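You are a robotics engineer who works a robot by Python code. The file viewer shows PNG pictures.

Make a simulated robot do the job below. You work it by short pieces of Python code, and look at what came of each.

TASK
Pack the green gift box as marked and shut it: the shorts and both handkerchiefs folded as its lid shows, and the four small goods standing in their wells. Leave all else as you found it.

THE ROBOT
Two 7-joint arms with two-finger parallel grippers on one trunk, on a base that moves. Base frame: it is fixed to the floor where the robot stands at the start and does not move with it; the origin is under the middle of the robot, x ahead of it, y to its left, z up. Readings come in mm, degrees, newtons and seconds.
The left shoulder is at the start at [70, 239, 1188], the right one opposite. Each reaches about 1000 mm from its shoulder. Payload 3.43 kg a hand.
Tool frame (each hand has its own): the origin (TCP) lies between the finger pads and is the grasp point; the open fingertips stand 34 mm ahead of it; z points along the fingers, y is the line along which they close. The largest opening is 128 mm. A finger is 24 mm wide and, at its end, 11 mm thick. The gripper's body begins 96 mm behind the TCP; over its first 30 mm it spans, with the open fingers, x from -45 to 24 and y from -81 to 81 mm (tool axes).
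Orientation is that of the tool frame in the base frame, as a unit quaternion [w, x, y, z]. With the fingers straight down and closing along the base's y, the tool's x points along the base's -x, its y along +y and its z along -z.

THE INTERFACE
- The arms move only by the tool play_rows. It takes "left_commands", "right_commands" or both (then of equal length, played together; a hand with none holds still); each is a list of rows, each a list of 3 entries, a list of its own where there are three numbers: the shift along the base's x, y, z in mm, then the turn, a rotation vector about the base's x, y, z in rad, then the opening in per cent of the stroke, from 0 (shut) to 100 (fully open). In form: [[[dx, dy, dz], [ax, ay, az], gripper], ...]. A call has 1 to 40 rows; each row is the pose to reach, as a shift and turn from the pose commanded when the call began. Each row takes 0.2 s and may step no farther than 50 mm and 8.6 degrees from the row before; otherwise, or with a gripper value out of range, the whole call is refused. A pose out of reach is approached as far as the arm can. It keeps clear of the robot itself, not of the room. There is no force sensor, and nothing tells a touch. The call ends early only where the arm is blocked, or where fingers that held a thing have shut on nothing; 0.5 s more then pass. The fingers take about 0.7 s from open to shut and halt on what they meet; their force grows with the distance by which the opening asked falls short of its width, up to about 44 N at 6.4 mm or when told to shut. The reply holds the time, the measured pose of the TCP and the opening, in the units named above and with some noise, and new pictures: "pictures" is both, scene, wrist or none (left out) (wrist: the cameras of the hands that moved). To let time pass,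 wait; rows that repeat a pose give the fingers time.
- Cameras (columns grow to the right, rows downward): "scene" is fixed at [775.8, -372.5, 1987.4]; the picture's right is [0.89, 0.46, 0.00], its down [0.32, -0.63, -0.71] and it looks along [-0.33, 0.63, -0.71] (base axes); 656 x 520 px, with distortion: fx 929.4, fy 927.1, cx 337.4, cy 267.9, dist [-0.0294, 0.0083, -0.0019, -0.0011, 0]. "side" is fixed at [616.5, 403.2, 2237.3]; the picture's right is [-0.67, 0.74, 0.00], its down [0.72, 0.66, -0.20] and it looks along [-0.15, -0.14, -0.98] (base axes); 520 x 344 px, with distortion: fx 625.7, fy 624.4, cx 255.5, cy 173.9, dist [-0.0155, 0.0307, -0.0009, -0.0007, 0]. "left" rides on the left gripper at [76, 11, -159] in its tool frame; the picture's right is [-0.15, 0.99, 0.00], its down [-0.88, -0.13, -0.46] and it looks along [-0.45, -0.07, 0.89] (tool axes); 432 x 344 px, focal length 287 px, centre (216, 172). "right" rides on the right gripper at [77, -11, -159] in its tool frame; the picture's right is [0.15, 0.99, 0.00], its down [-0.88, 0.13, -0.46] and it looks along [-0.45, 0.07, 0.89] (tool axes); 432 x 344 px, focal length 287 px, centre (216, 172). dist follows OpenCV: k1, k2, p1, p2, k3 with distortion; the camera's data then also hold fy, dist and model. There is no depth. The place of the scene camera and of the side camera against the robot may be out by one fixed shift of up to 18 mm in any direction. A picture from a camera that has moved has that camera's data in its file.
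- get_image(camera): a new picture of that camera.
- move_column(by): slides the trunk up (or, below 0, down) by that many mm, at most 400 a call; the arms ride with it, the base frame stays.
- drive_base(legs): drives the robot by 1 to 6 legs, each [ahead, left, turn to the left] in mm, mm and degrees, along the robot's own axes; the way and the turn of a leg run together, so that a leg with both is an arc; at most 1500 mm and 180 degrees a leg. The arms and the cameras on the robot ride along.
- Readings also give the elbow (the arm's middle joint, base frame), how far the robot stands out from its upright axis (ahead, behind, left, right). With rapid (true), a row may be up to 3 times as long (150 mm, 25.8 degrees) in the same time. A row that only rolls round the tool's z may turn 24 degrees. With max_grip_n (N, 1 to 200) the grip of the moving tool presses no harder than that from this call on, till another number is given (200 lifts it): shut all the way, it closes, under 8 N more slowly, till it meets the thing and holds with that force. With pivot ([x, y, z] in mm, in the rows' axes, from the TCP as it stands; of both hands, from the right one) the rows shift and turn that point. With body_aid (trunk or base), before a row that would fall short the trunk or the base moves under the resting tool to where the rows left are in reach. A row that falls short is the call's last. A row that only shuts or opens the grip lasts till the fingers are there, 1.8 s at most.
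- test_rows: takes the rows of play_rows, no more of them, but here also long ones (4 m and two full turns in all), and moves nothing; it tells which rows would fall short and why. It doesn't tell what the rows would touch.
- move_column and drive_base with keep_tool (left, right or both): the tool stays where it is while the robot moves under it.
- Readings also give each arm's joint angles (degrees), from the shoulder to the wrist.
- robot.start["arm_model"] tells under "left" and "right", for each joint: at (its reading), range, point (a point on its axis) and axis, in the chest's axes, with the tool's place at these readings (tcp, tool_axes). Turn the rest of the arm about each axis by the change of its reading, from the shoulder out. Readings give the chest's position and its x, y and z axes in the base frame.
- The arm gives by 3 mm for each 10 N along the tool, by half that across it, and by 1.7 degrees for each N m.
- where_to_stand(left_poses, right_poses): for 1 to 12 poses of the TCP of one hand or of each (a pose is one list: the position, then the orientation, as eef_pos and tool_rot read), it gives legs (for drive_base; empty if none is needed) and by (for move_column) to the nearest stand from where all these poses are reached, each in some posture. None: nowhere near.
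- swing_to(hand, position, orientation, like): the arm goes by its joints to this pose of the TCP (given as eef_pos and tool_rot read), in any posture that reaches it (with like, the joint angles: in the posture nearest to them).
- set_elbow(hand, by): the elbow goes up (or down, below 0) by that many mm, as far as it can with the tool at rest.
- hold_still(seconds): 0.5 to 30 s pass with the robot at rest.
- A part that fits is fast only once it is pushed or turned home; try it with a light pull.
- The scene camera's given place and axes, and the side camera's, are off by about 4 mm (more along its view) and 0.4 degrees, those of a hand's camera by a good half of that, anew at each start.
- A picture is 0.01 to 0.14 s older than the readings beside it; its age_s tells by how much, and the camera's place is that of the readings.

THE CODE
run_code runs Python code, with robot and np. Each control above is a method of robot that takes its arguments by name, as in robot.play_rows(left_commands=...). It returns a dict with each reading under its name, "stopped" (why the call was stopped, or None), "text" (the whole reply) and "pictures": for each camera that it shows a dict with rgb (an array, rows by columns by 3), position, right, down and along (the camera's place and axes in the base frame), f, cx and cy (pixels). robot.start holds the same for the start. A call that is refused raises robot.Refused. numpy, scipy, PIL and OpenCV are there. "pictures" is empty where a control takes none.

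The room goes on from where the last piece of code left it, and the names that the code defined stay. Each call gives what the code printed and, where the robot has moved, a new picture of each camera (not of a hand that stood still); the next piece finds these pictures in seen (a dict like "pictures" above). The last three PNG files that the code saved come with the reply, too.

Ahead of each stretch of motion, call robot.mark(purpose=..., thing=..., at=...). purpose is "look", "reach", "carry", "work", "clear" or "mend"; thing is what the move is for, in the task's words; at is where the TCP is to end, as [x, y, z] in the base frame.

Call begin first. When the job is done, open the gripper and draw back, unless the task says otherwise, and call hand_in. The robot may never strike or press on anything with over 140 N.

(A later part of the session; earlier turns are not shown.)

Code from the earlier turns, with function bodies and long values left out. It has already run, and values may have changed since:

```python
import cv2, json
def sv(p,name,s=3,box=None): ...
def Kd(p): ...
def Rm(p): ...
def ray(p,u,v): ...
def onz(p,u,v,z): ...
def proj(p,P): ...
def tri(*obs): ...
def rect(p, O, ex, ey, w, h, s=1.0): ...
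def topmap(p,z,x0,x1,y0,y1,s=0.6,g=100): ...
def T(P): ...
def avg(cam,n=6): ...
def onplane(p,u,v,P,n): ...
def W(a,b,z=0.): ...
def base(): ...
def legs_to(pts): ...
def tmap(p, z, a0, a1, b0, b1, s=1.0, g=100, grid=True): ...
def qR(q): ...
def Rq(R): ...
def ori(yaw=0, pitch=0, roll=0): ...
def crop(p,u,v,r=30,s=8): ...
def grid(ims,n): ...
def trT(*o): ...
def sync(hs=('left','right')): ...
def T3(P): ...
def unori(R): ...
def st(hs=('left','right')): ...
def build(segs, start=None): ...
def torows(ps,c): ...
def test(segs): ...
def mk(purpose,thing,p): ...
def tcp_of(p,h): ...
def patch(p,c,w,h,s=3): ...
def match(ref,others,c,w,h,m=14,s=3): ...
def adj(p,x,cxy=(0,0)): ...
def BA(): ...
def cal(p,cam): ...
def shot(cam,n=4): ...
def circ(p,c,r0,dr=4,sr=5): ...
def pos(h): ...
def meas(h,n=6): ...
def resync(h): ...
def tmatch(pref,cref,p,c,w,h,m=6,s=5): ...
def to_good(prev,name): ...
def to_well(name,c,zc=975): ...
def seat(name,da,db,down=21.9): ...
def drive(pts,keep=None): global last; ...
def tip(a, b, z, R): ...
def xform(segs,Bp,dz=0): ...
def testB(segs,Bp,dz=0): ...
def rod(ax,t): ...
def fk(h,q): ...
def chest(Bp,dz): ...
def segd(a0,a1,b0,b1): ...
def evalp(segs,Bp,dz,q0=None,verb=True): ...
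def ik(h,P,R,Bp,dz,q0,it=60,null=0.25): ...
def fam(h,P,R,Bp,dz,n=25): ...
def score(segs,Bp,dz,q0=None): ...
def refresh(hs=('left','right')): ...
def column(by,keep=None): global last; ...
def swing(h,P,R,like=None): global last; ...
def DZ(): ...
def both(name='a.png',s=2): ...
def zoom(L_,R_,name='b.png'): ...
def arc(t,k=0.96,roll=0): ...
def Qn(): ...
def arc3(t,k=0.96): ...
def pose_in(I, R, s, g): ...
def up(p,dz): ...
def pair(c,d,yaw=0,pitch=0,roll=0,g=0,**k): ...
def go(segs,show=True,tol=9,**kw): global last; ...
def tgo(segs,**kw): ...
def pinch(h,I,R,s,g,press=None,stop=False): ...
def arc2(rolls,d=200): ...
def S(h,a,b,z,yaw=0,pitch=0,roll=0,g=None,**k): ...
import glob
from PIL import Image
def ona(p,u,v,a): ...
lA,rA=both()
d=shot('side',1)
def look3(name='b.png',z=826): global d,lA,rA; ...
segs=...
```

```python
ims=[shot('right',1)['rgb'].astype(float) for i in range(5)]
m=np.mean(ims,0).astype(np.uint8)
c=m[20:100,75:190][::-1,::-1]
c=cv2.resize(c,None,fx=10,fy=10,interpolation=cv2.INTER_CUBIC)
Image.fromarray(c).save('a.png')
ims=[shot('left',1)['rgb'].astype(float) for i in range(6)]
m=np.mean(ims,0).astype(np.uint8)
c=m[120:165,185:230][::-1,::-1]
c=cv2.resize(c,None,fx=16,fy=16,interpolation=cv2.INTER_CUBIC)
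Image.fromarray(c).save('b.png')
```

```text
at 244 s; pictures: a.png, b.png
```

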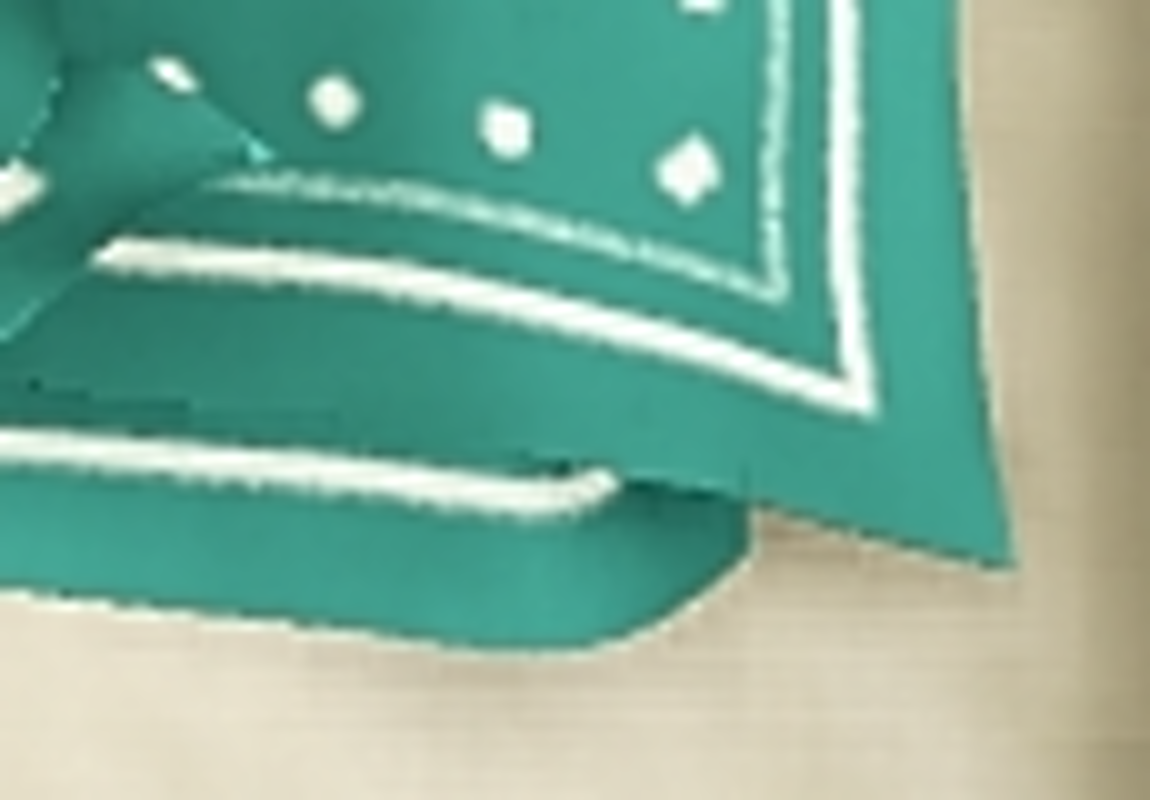

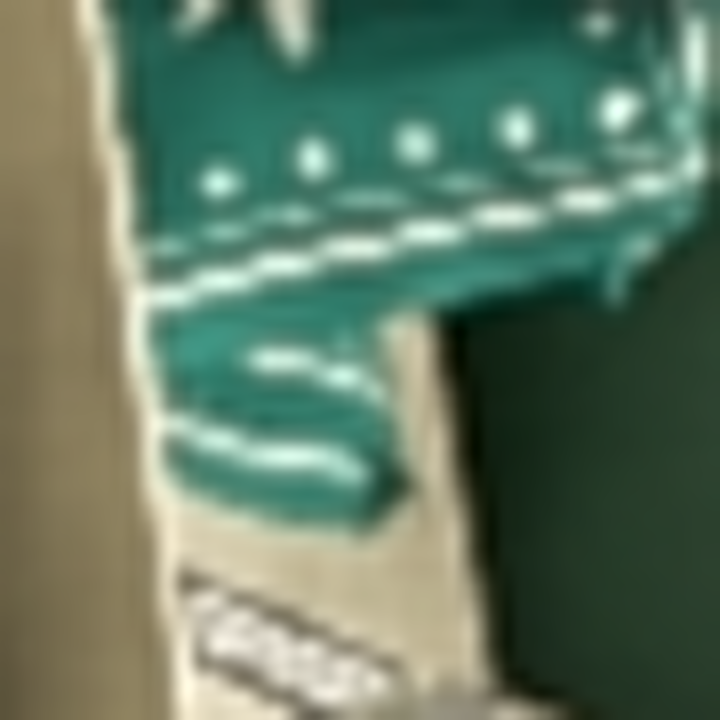

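```python
mk('mend','teal handkerchief',[250,181,980])
segs=[S('r',205,180,946,0,0,10,0,v=20),S('r',242,181,946,0,0,18,0,v=11)]
tgo(segs)
look3()
```

```text
8 rows: every row is in reach
right pos [253.1 180.6 978.4] ori [ 0.   0.1 17.9] gap 7.6 err [ 0.6 -0.4  0.1] 0.2 q [90.2, 15.5, -99.3, 63.9, -98.0, 94.8, -131.7] elb [  99.  434. 1252.]
t 246.0 stopped None chest z 1255.5
at 246 s; pictures: scene, right, side, a.png, b.png
```

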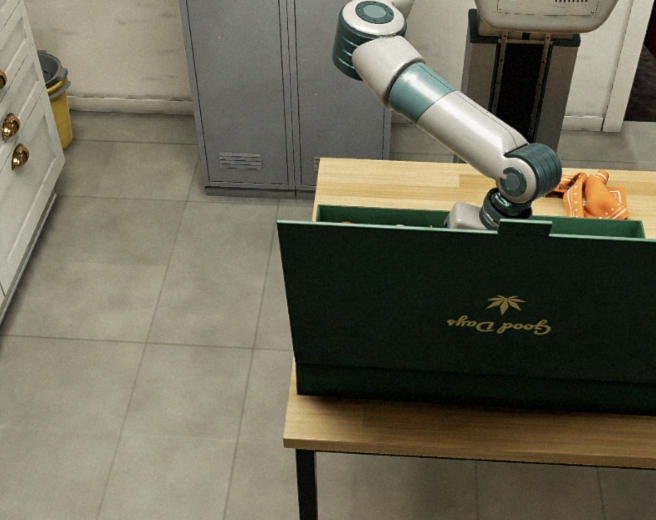

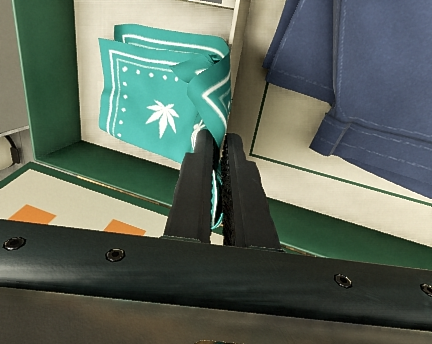

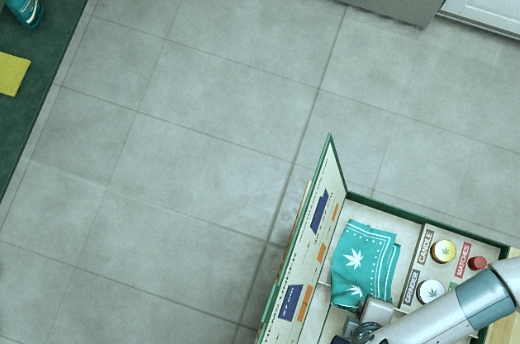

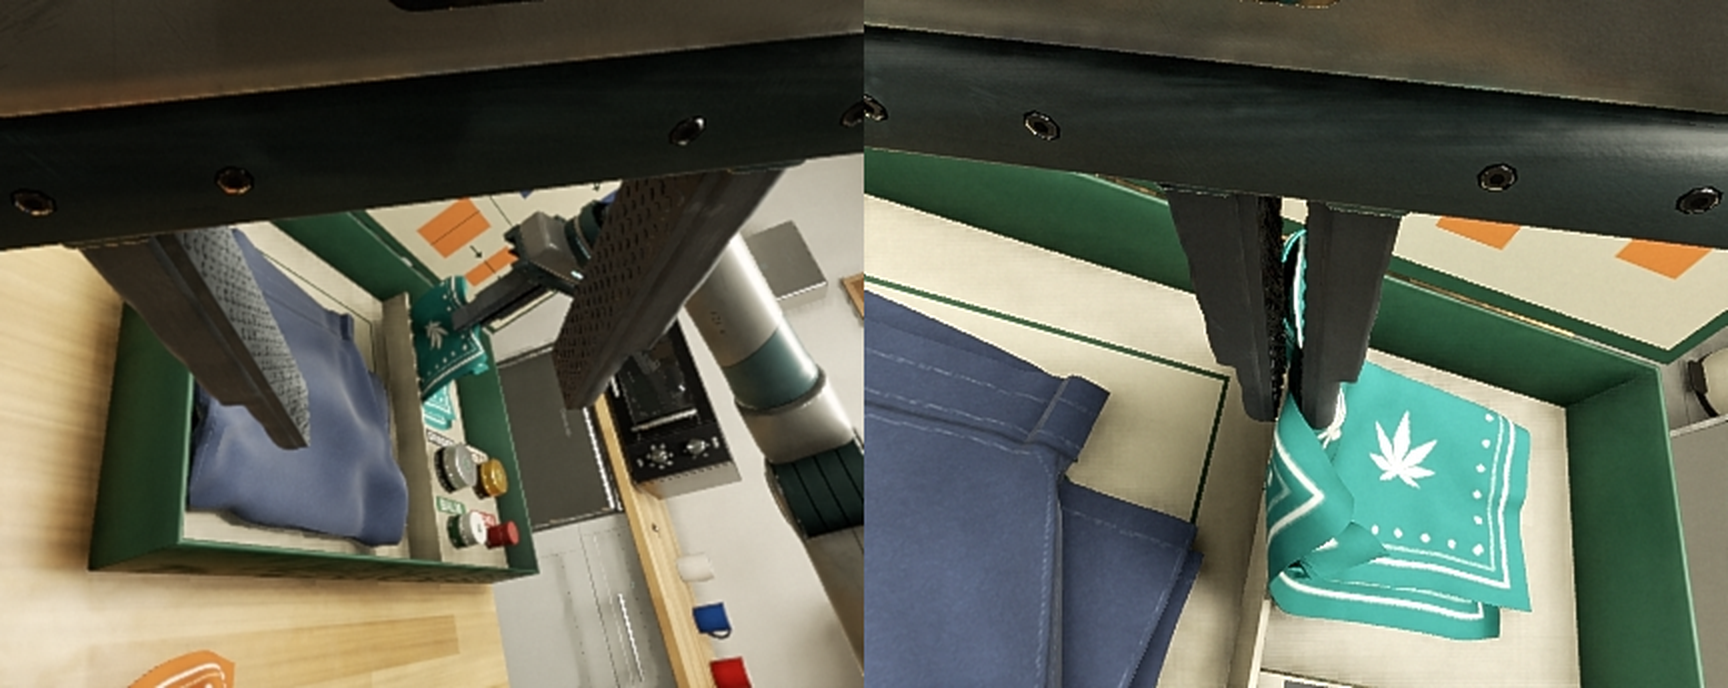

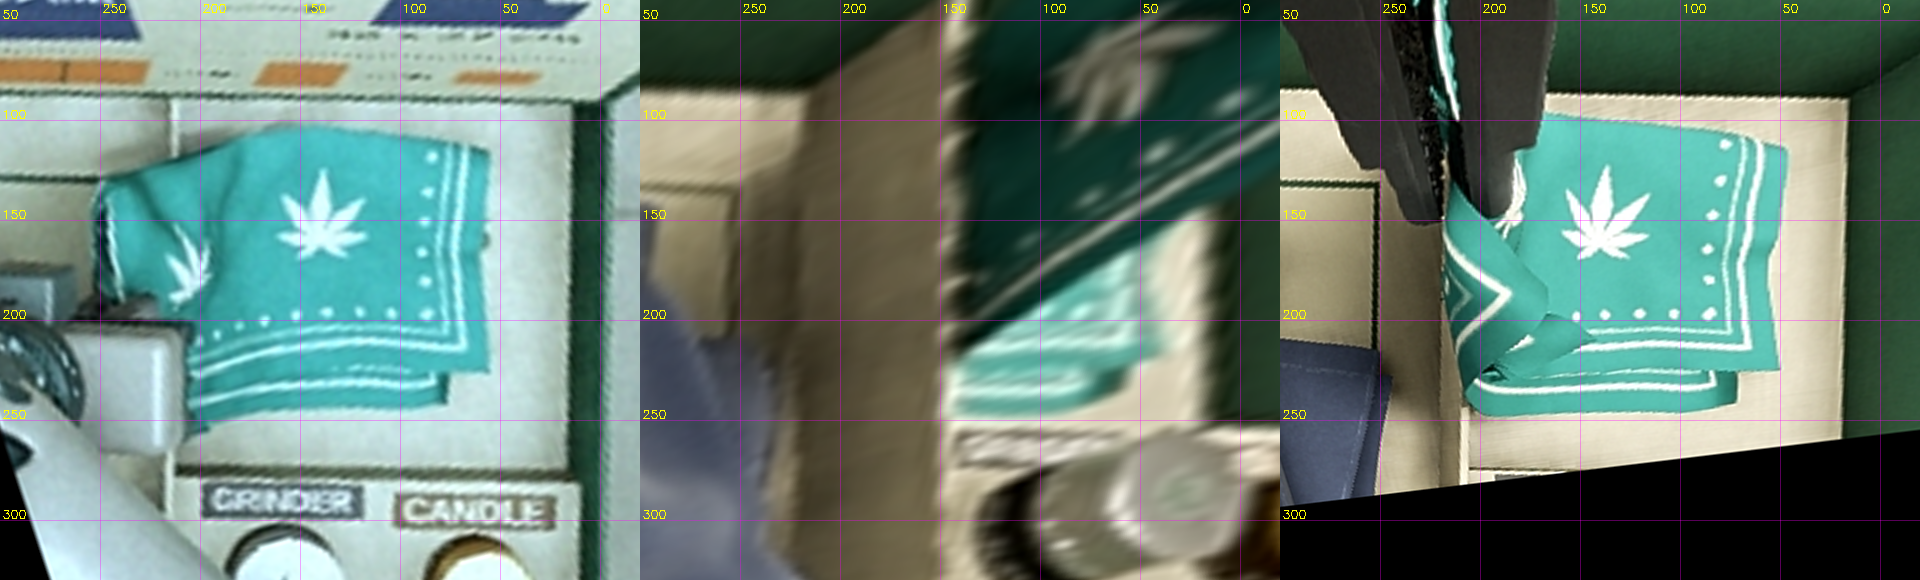

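```python
mk('work','teal handkerchief',[92,178,905])
segs=[S('r',205,181,938,0,0,10,0,v=18),S('r',160,181,925,0,0,3,0,v=16),S('r',122,180,903,0,0,0,0,v=15),S('r',92,178,872,0,0,0,0,v=14)]
tgo(segs)
look3(z=832)
```

```text
15 rows: every row is in reach
right pos [ 92.3 177.1 905.3] ori [ 0.2 -0.   0.2] gap 7.6 err [ 0.3 -0.9 -0.7] 0.3 q [81.9, 34.8, -92.7, 62.8, -92.9, 80.3, -151.9] elb [ -35.  489. 1202.]
t 249.7 stopped None chest z 1255.5
at 250 s; pictures: scene, right, side, a.png, b.png
```

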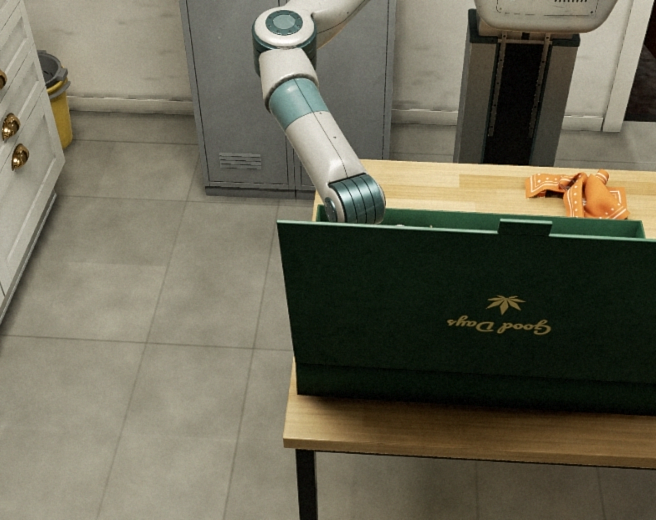

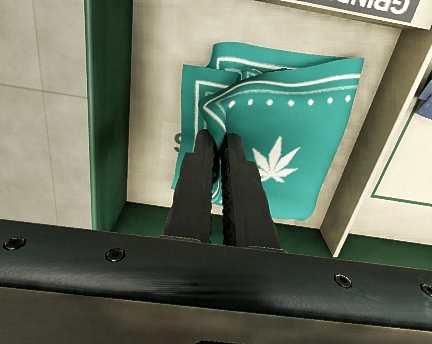

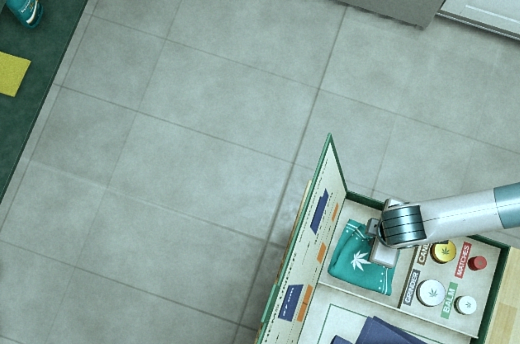

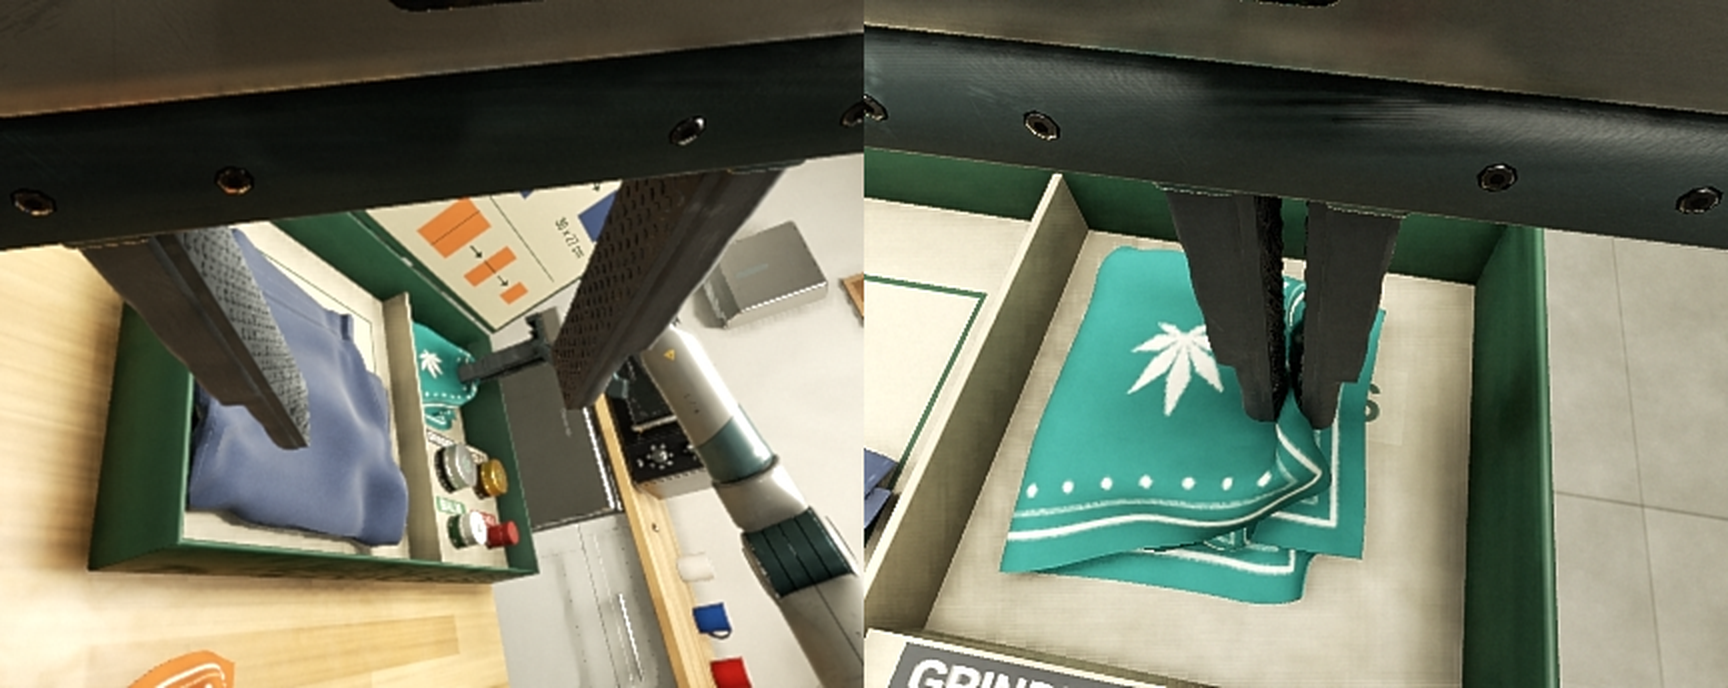

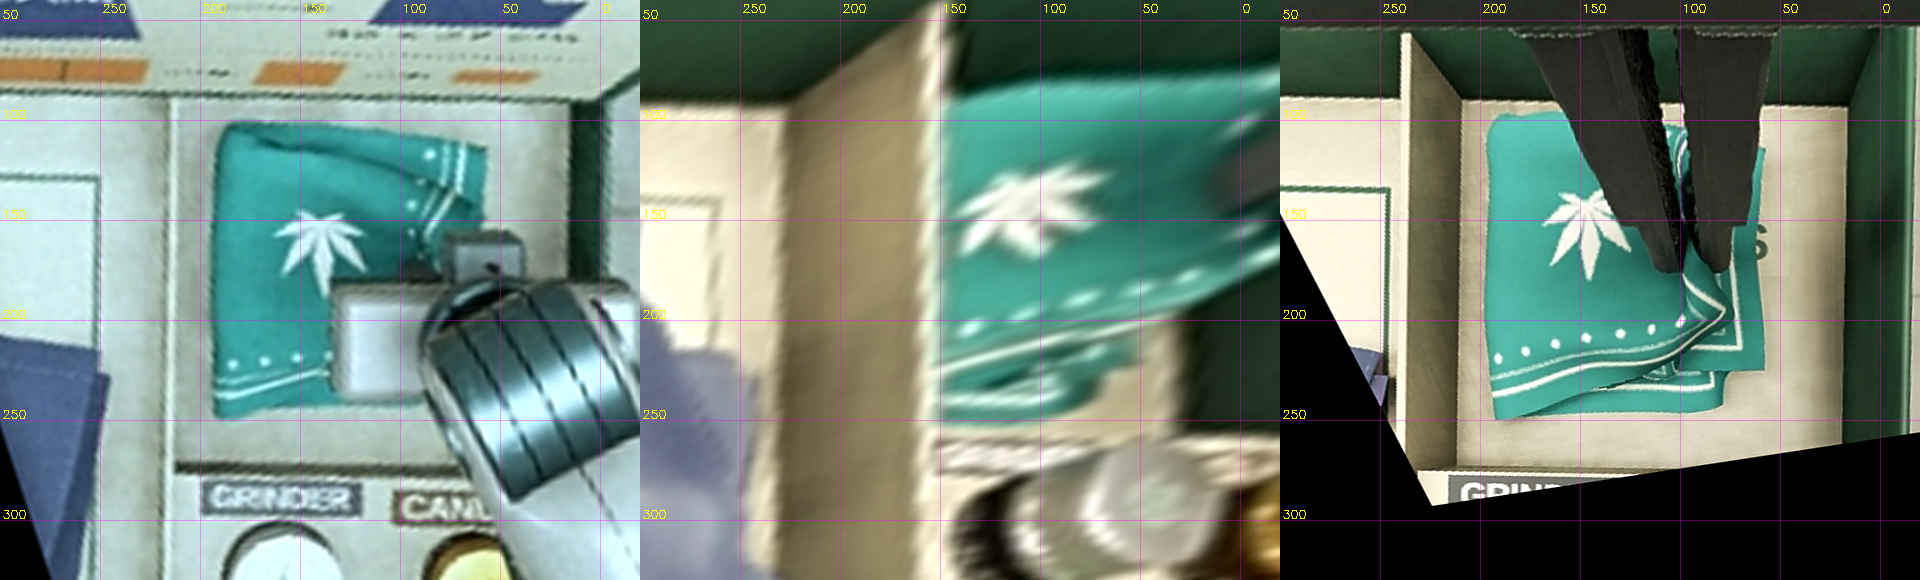

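```python
def avg(cam,n=5):
    ps=[shot(cam,1) for i in range(n)]; p=dict(ps[-1]); p['rgb']=np.mean([q['rgb'].astype(float) for q in ps],0).astype(np.uint8); return p
def big(p,u0,u1,v0,v1,s,name):
    c=np.ascontiguousarray(p['rgb'][v0:v1,u0:u1][::-1,::-1]); Image.fromarray(cv2.resize(c,None,fx=s,fy=s,interpolation=cv2.INTER_CUBIC)).save(name)
rA=avg('right'); lA=avg('left')
big(rA,170,310,30,150,8,'a.png'); big(lA,180,235,120,195,12,'b.png')
```

```text
at 250 s; pictures: a.png, b.png
```

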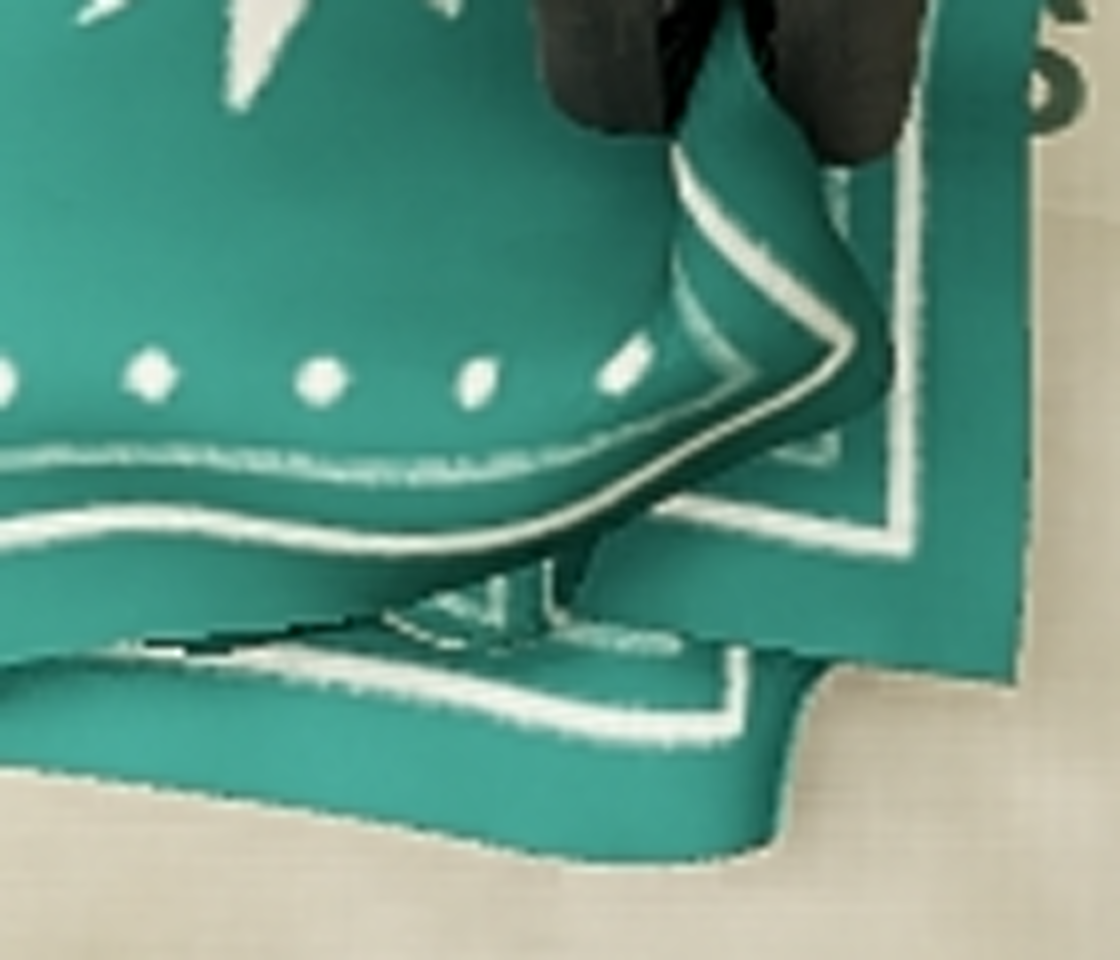

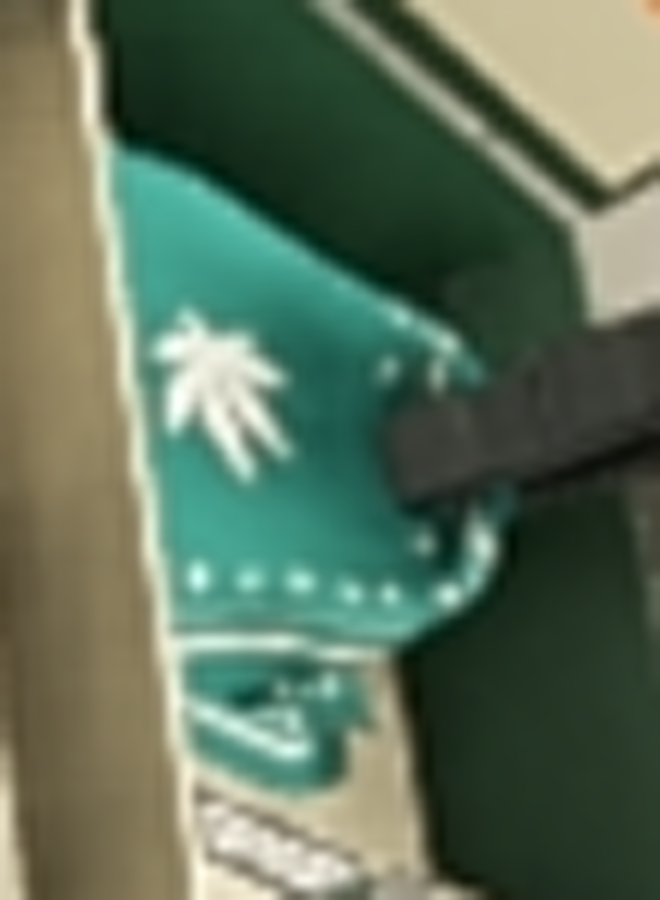

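```python
mk('work','teal handkerchief',[62,185,920])
segs=[S('r',82,182,888,0,-6,5,0,v=12),S('r',60,186,886,0,-12,10,0,v=10)]
tgo(segs)
look3(z=832)
rA=avg('right'); big(rA,150,330,20,160,6,'c.png')
```

```text
4 rows: every row is in reach
right pos [ 66.1 177.9 919. ] ori [  0.2 -11.7   9.9] gap 7.6 err [ 0.2 -1.1  0.2] 0.4 q [84.1, 25.8, -97.1, 45.5, -92.5, 93.4, -161.1] elb [  25.  458. 1211.]
t 251.0 stopped None chest z 1255.5
at 251 s; pictures: scene, right, side, a.png, b.png, c.png
```

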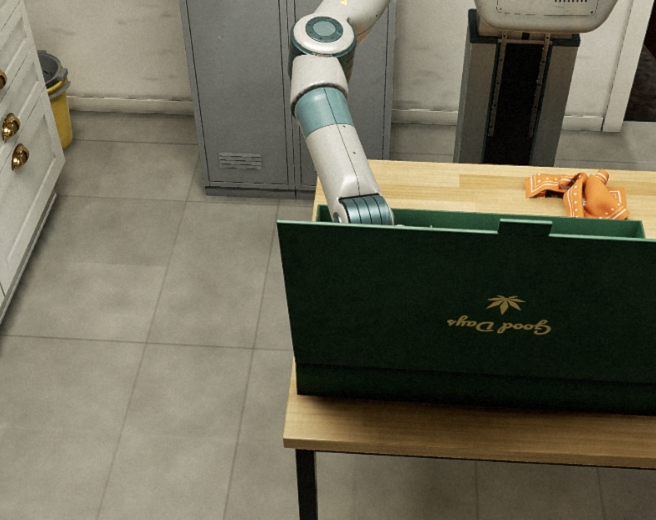

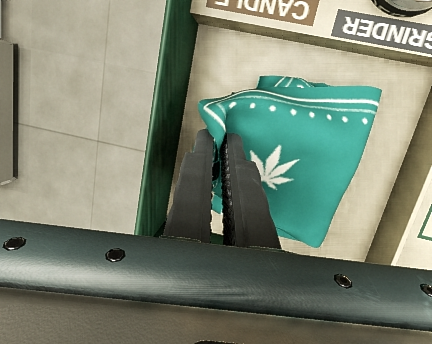

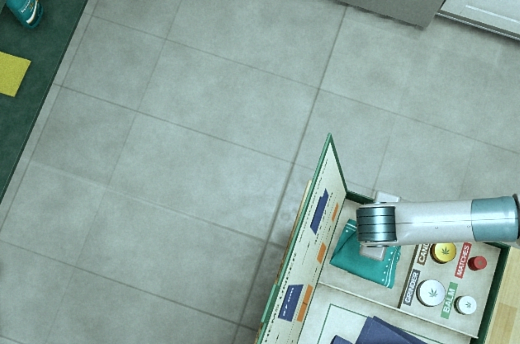

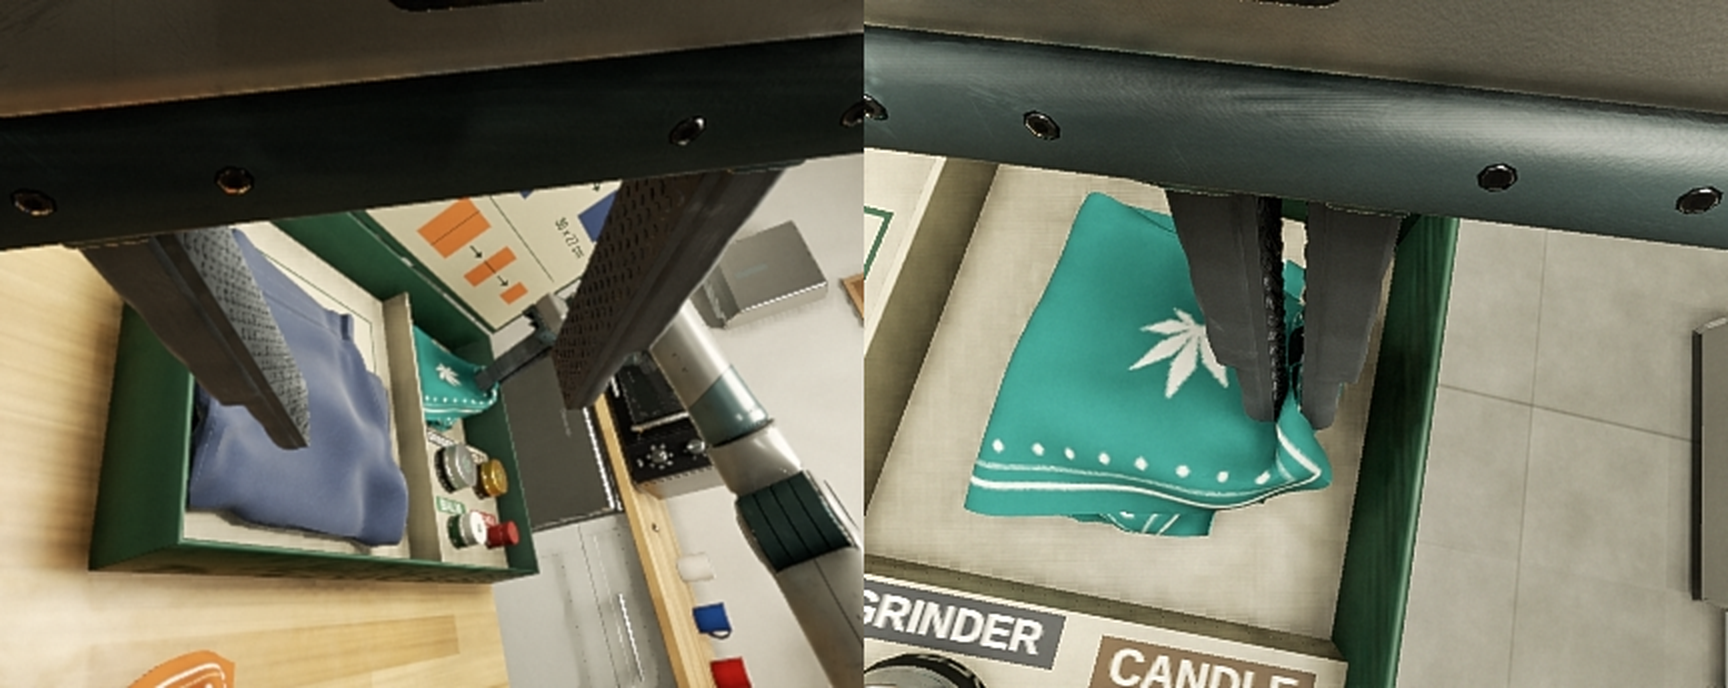

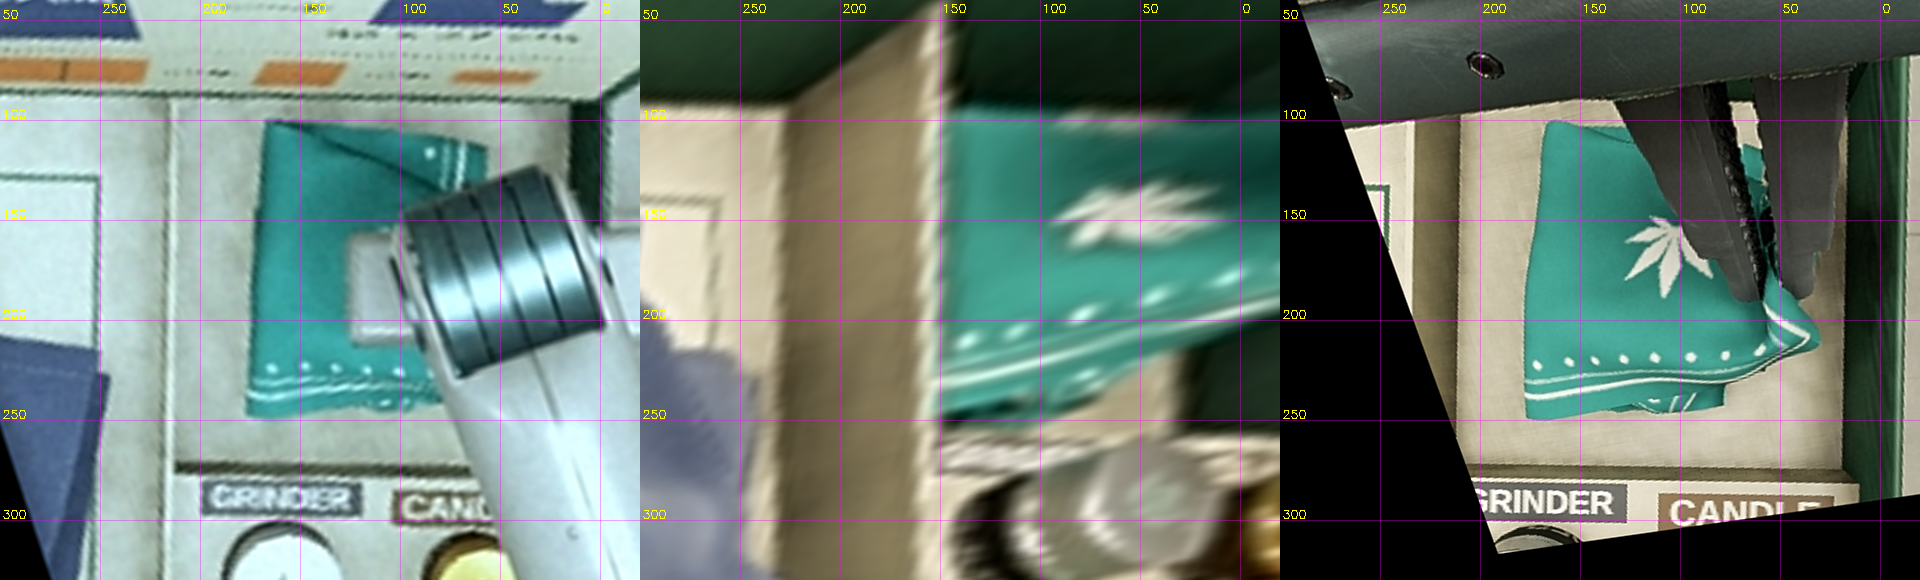

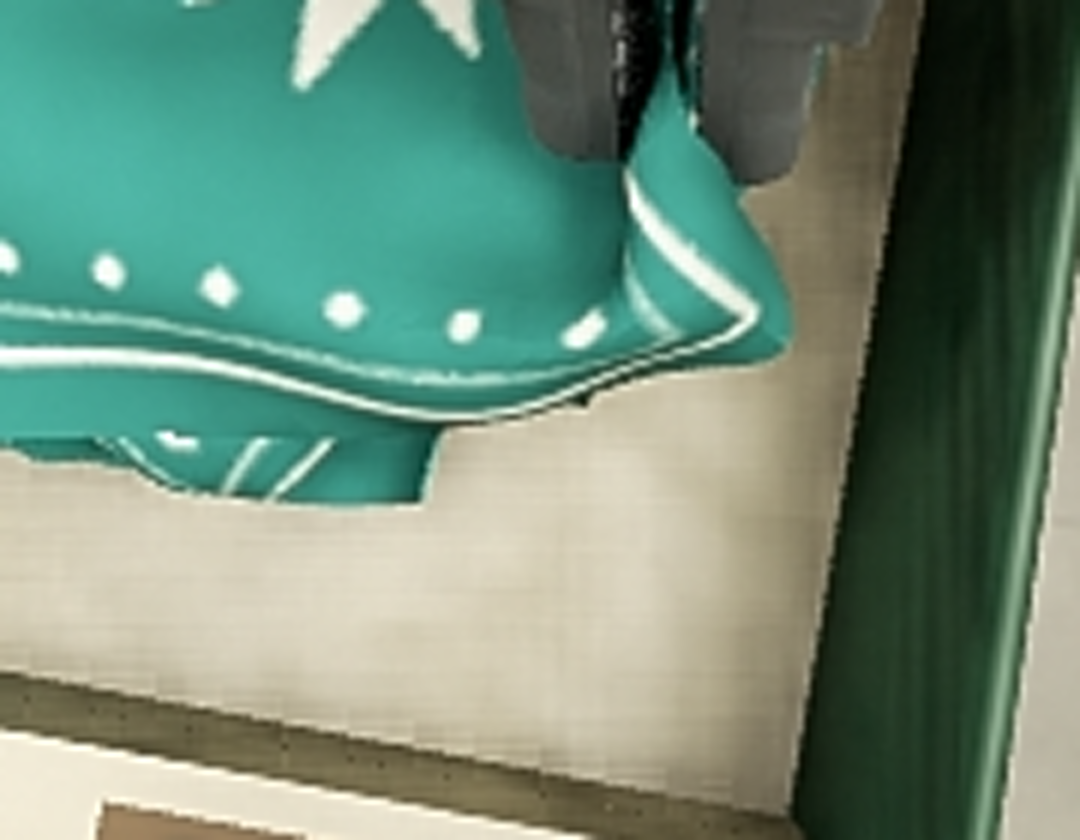

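```python
lA=avg('left',8); big(lA,175,235,115,190,13,'a.png')
d=avg('side',6)
c=d['rgb'][200:300,320:420]; Image.fromarray(cv2.resize(c,None,fx=9,fy=9,interpolation=cv2.INTER_CUBIC)).save('b.png')
big(rA,190,250,100,235,7,'c.png')
print(T3(rA['position']),T3(lA['position']),T3(d['position']))
```

```text
[  81.05660264  222.21917493 1089.66739995] [ 808.48852847  508.84004806 1174.77186966] [ 293.73882891  -33.39954729 2238.30523592]
at 251 s; pictures: a.png, b.png, c.png
```

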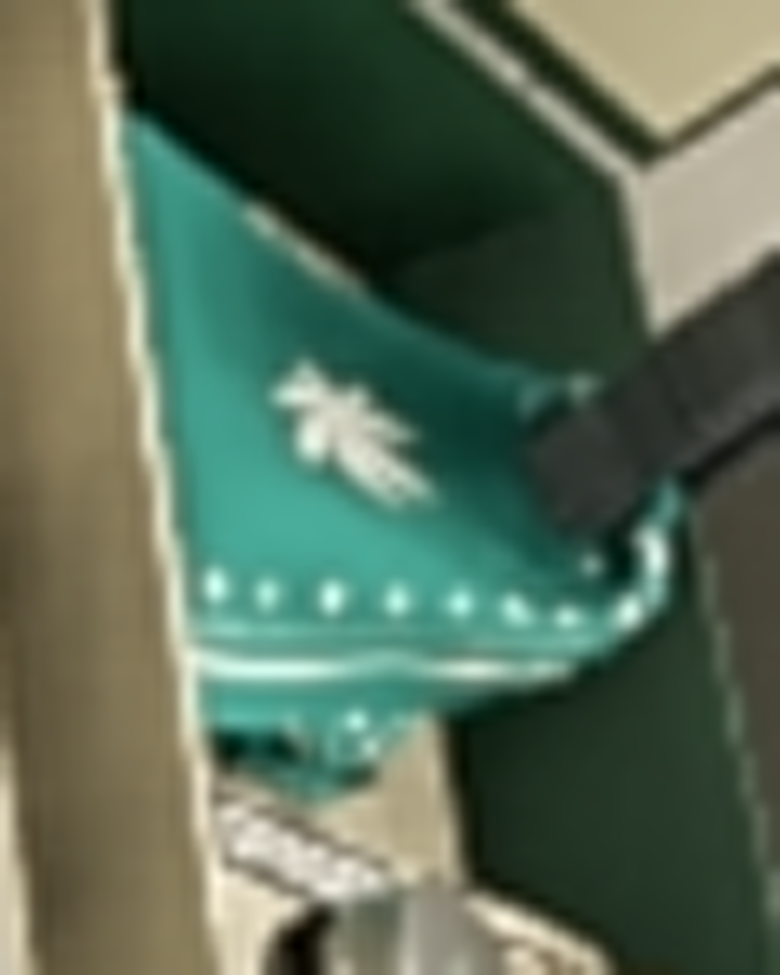

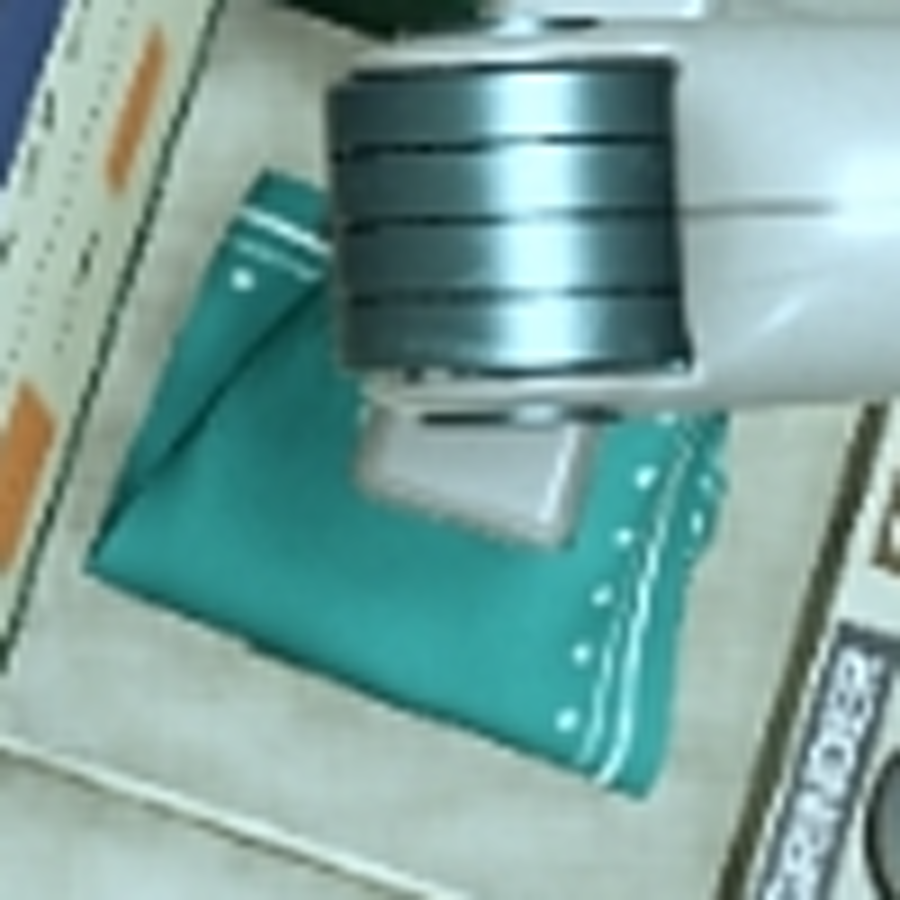

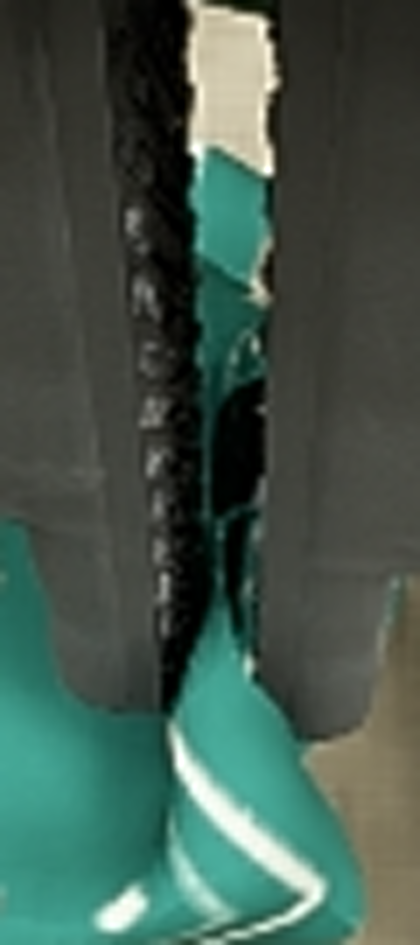

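```python
mk('work','teal handkerchief',[76,180,885])
segs=[S('r',63,184,868,0,-2,6,0,v=11),S('r',74,179,852,0,10,3,0,v=9)]
tgo(segs)
look3(z=832)
rA=avg('right'); big(rA,150,330,20,160,6,'c.png')
```

```text
5 rows: every row is in reach
right pos [ 75.4 184.9 885.6] ori [-0.2  9.8  3. ] gap 7.6 err [-0.4  0.   0.2] 0.3 q [80.4, 41.0, -94.8, 75.4, -103.0, 71.2, -142.2] elb [ -74.  516. 1196.]
t 252.5 stopped None chest z 1255.5
at 253 s; pictures: scene, right, side, a.png, b.png, c.png
```

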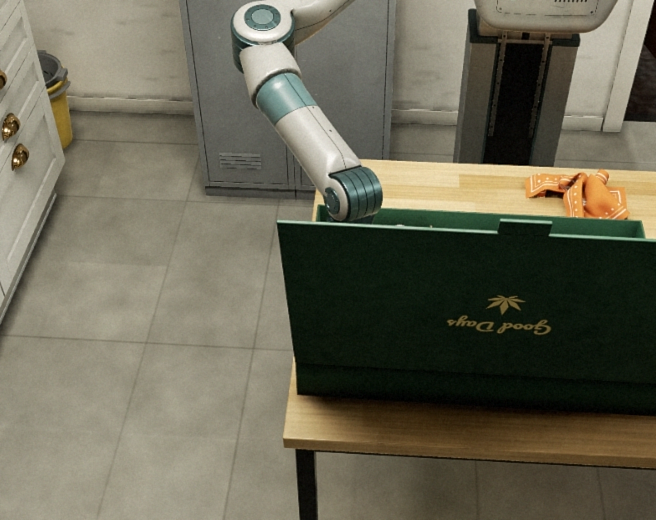

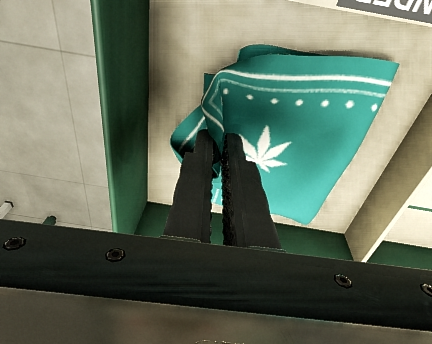

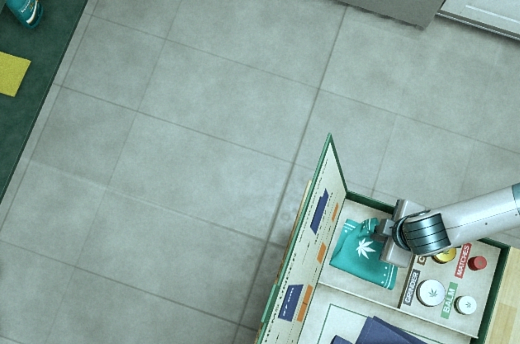

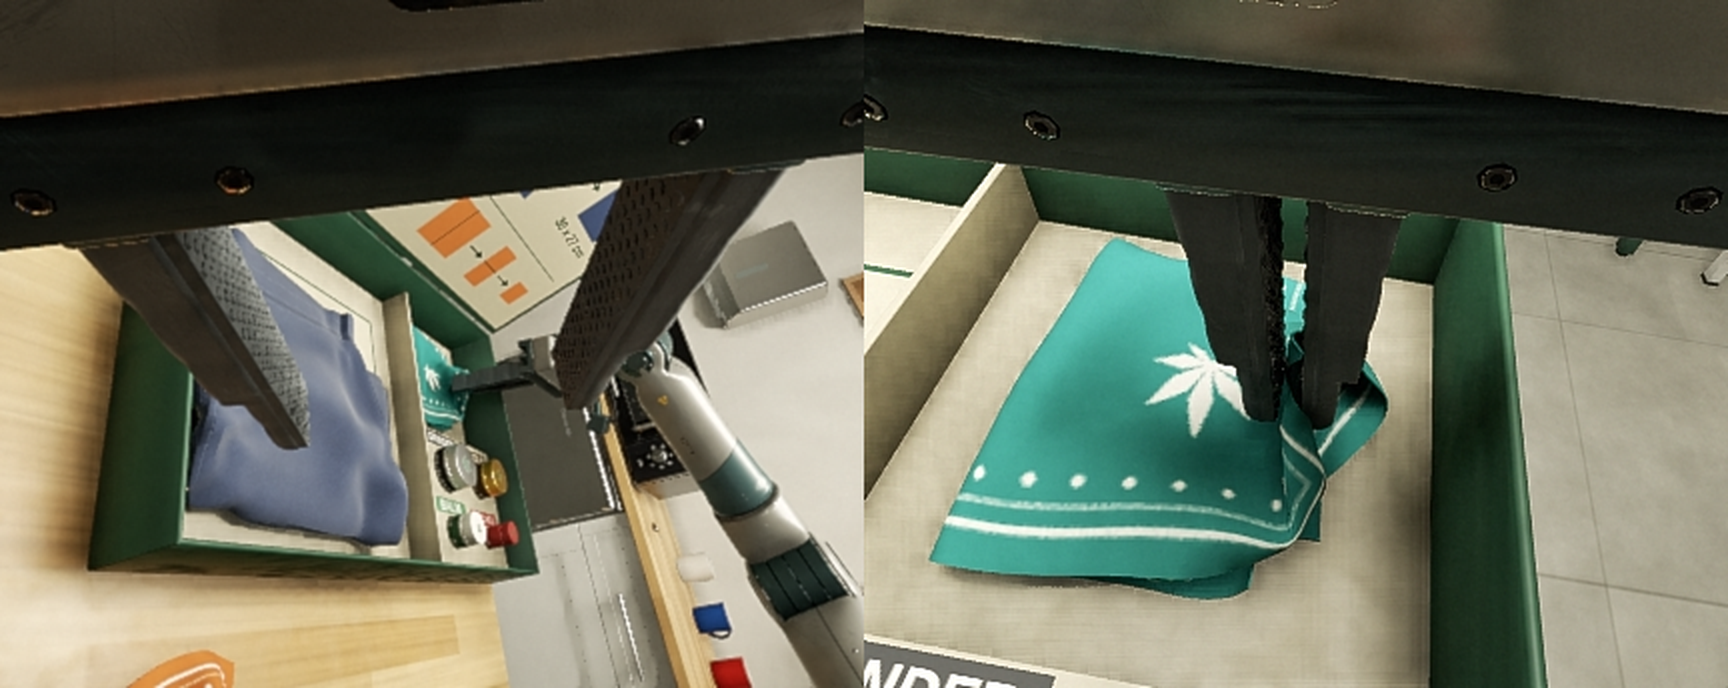

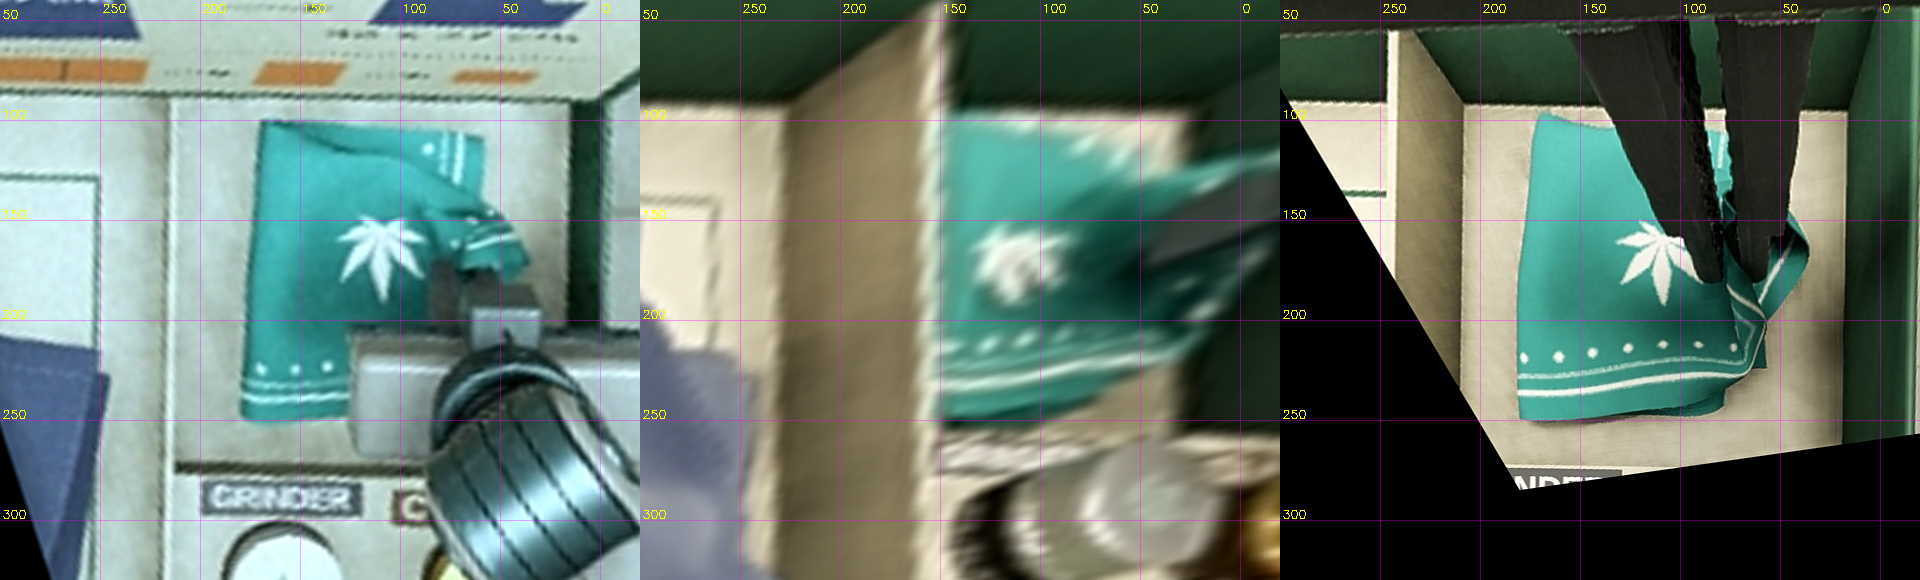

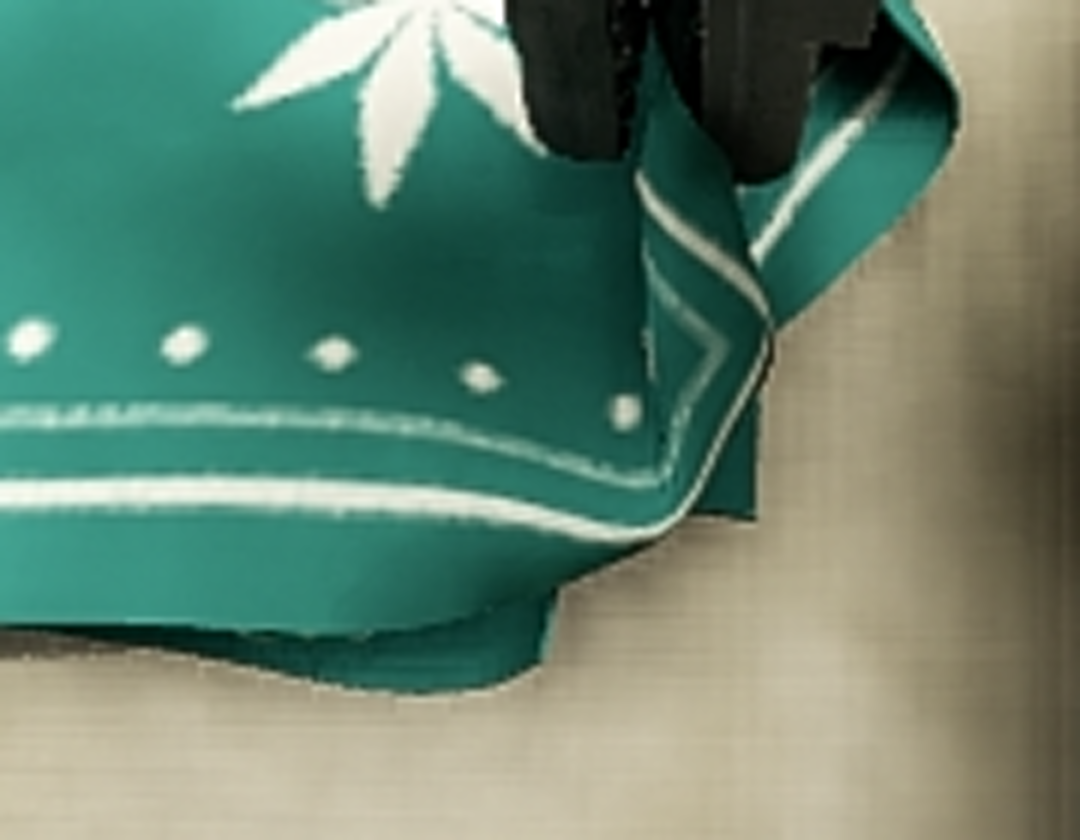

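```python
fs=sorted(glob.glob('pics/*_scene.json'))[-16:]
print(fs)
ims=[]
for f in fs:
    im=np.array(Image.open(f.replace('.json','.png')).convert('RGB'))
    c=im[70:240,470:570].astype(int); teal=((c[...,1]-c[...,0])>40).sum(); print(f,teal)
    if teal>1500: ims.append(im[60:200,470:570])
if ims: Image.fromarray(cv2.resize(ims[0],None,fx=8,fy=8,interpolation=cv2.INTER_CUBIC)).save('a.png')
d=avg('side',6)
c=d['rgb'][200:300,320:420]; Image.fromarray(cv2.resize(c,None,fx=9,fy=9,interpolation=cv2.INTER_CUBIC)).save('b.png')
big(rA,160,250,100,235,7,'c.png')
```

```text
['pics/425_scene.json', 'pics/432_scene.json', 'pics/436_scene.json', 'pics/442_scene.json', 'pics/450_scene.json', 'pics/458_scene.json', 'pics/463_scene.json', 'pics/467_scene.json', 'pics/473_scene.json', 'pics/479_scene.json', 'pics/485_scene.json', 'pics/491_scene.json', 'pics/508_scene.json', 'pics/514_scene.json', 'pics/535_scene.json', 'pics/560_scene.json']
pics/425_scene.json 0
pics/432_scene.json 0
pics/436_scene.json 0
pics/442_scene.json 0
pics/450_scene.json 0
pics/458_scene.json 0
pics/463_scene.json 0
pics/467_scene.json 3677
pics/473_scene.json 3521
pics/479_scene.json 0
pics/485_scene.json 0
pics/491_scene.json 0
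pics/508_scene.json 0
pics/514_scene.json 0
pics/535_scene.json 0
pics/560_scene.json 0
at 253 s; pictures: a.png, b.png, c.png
```

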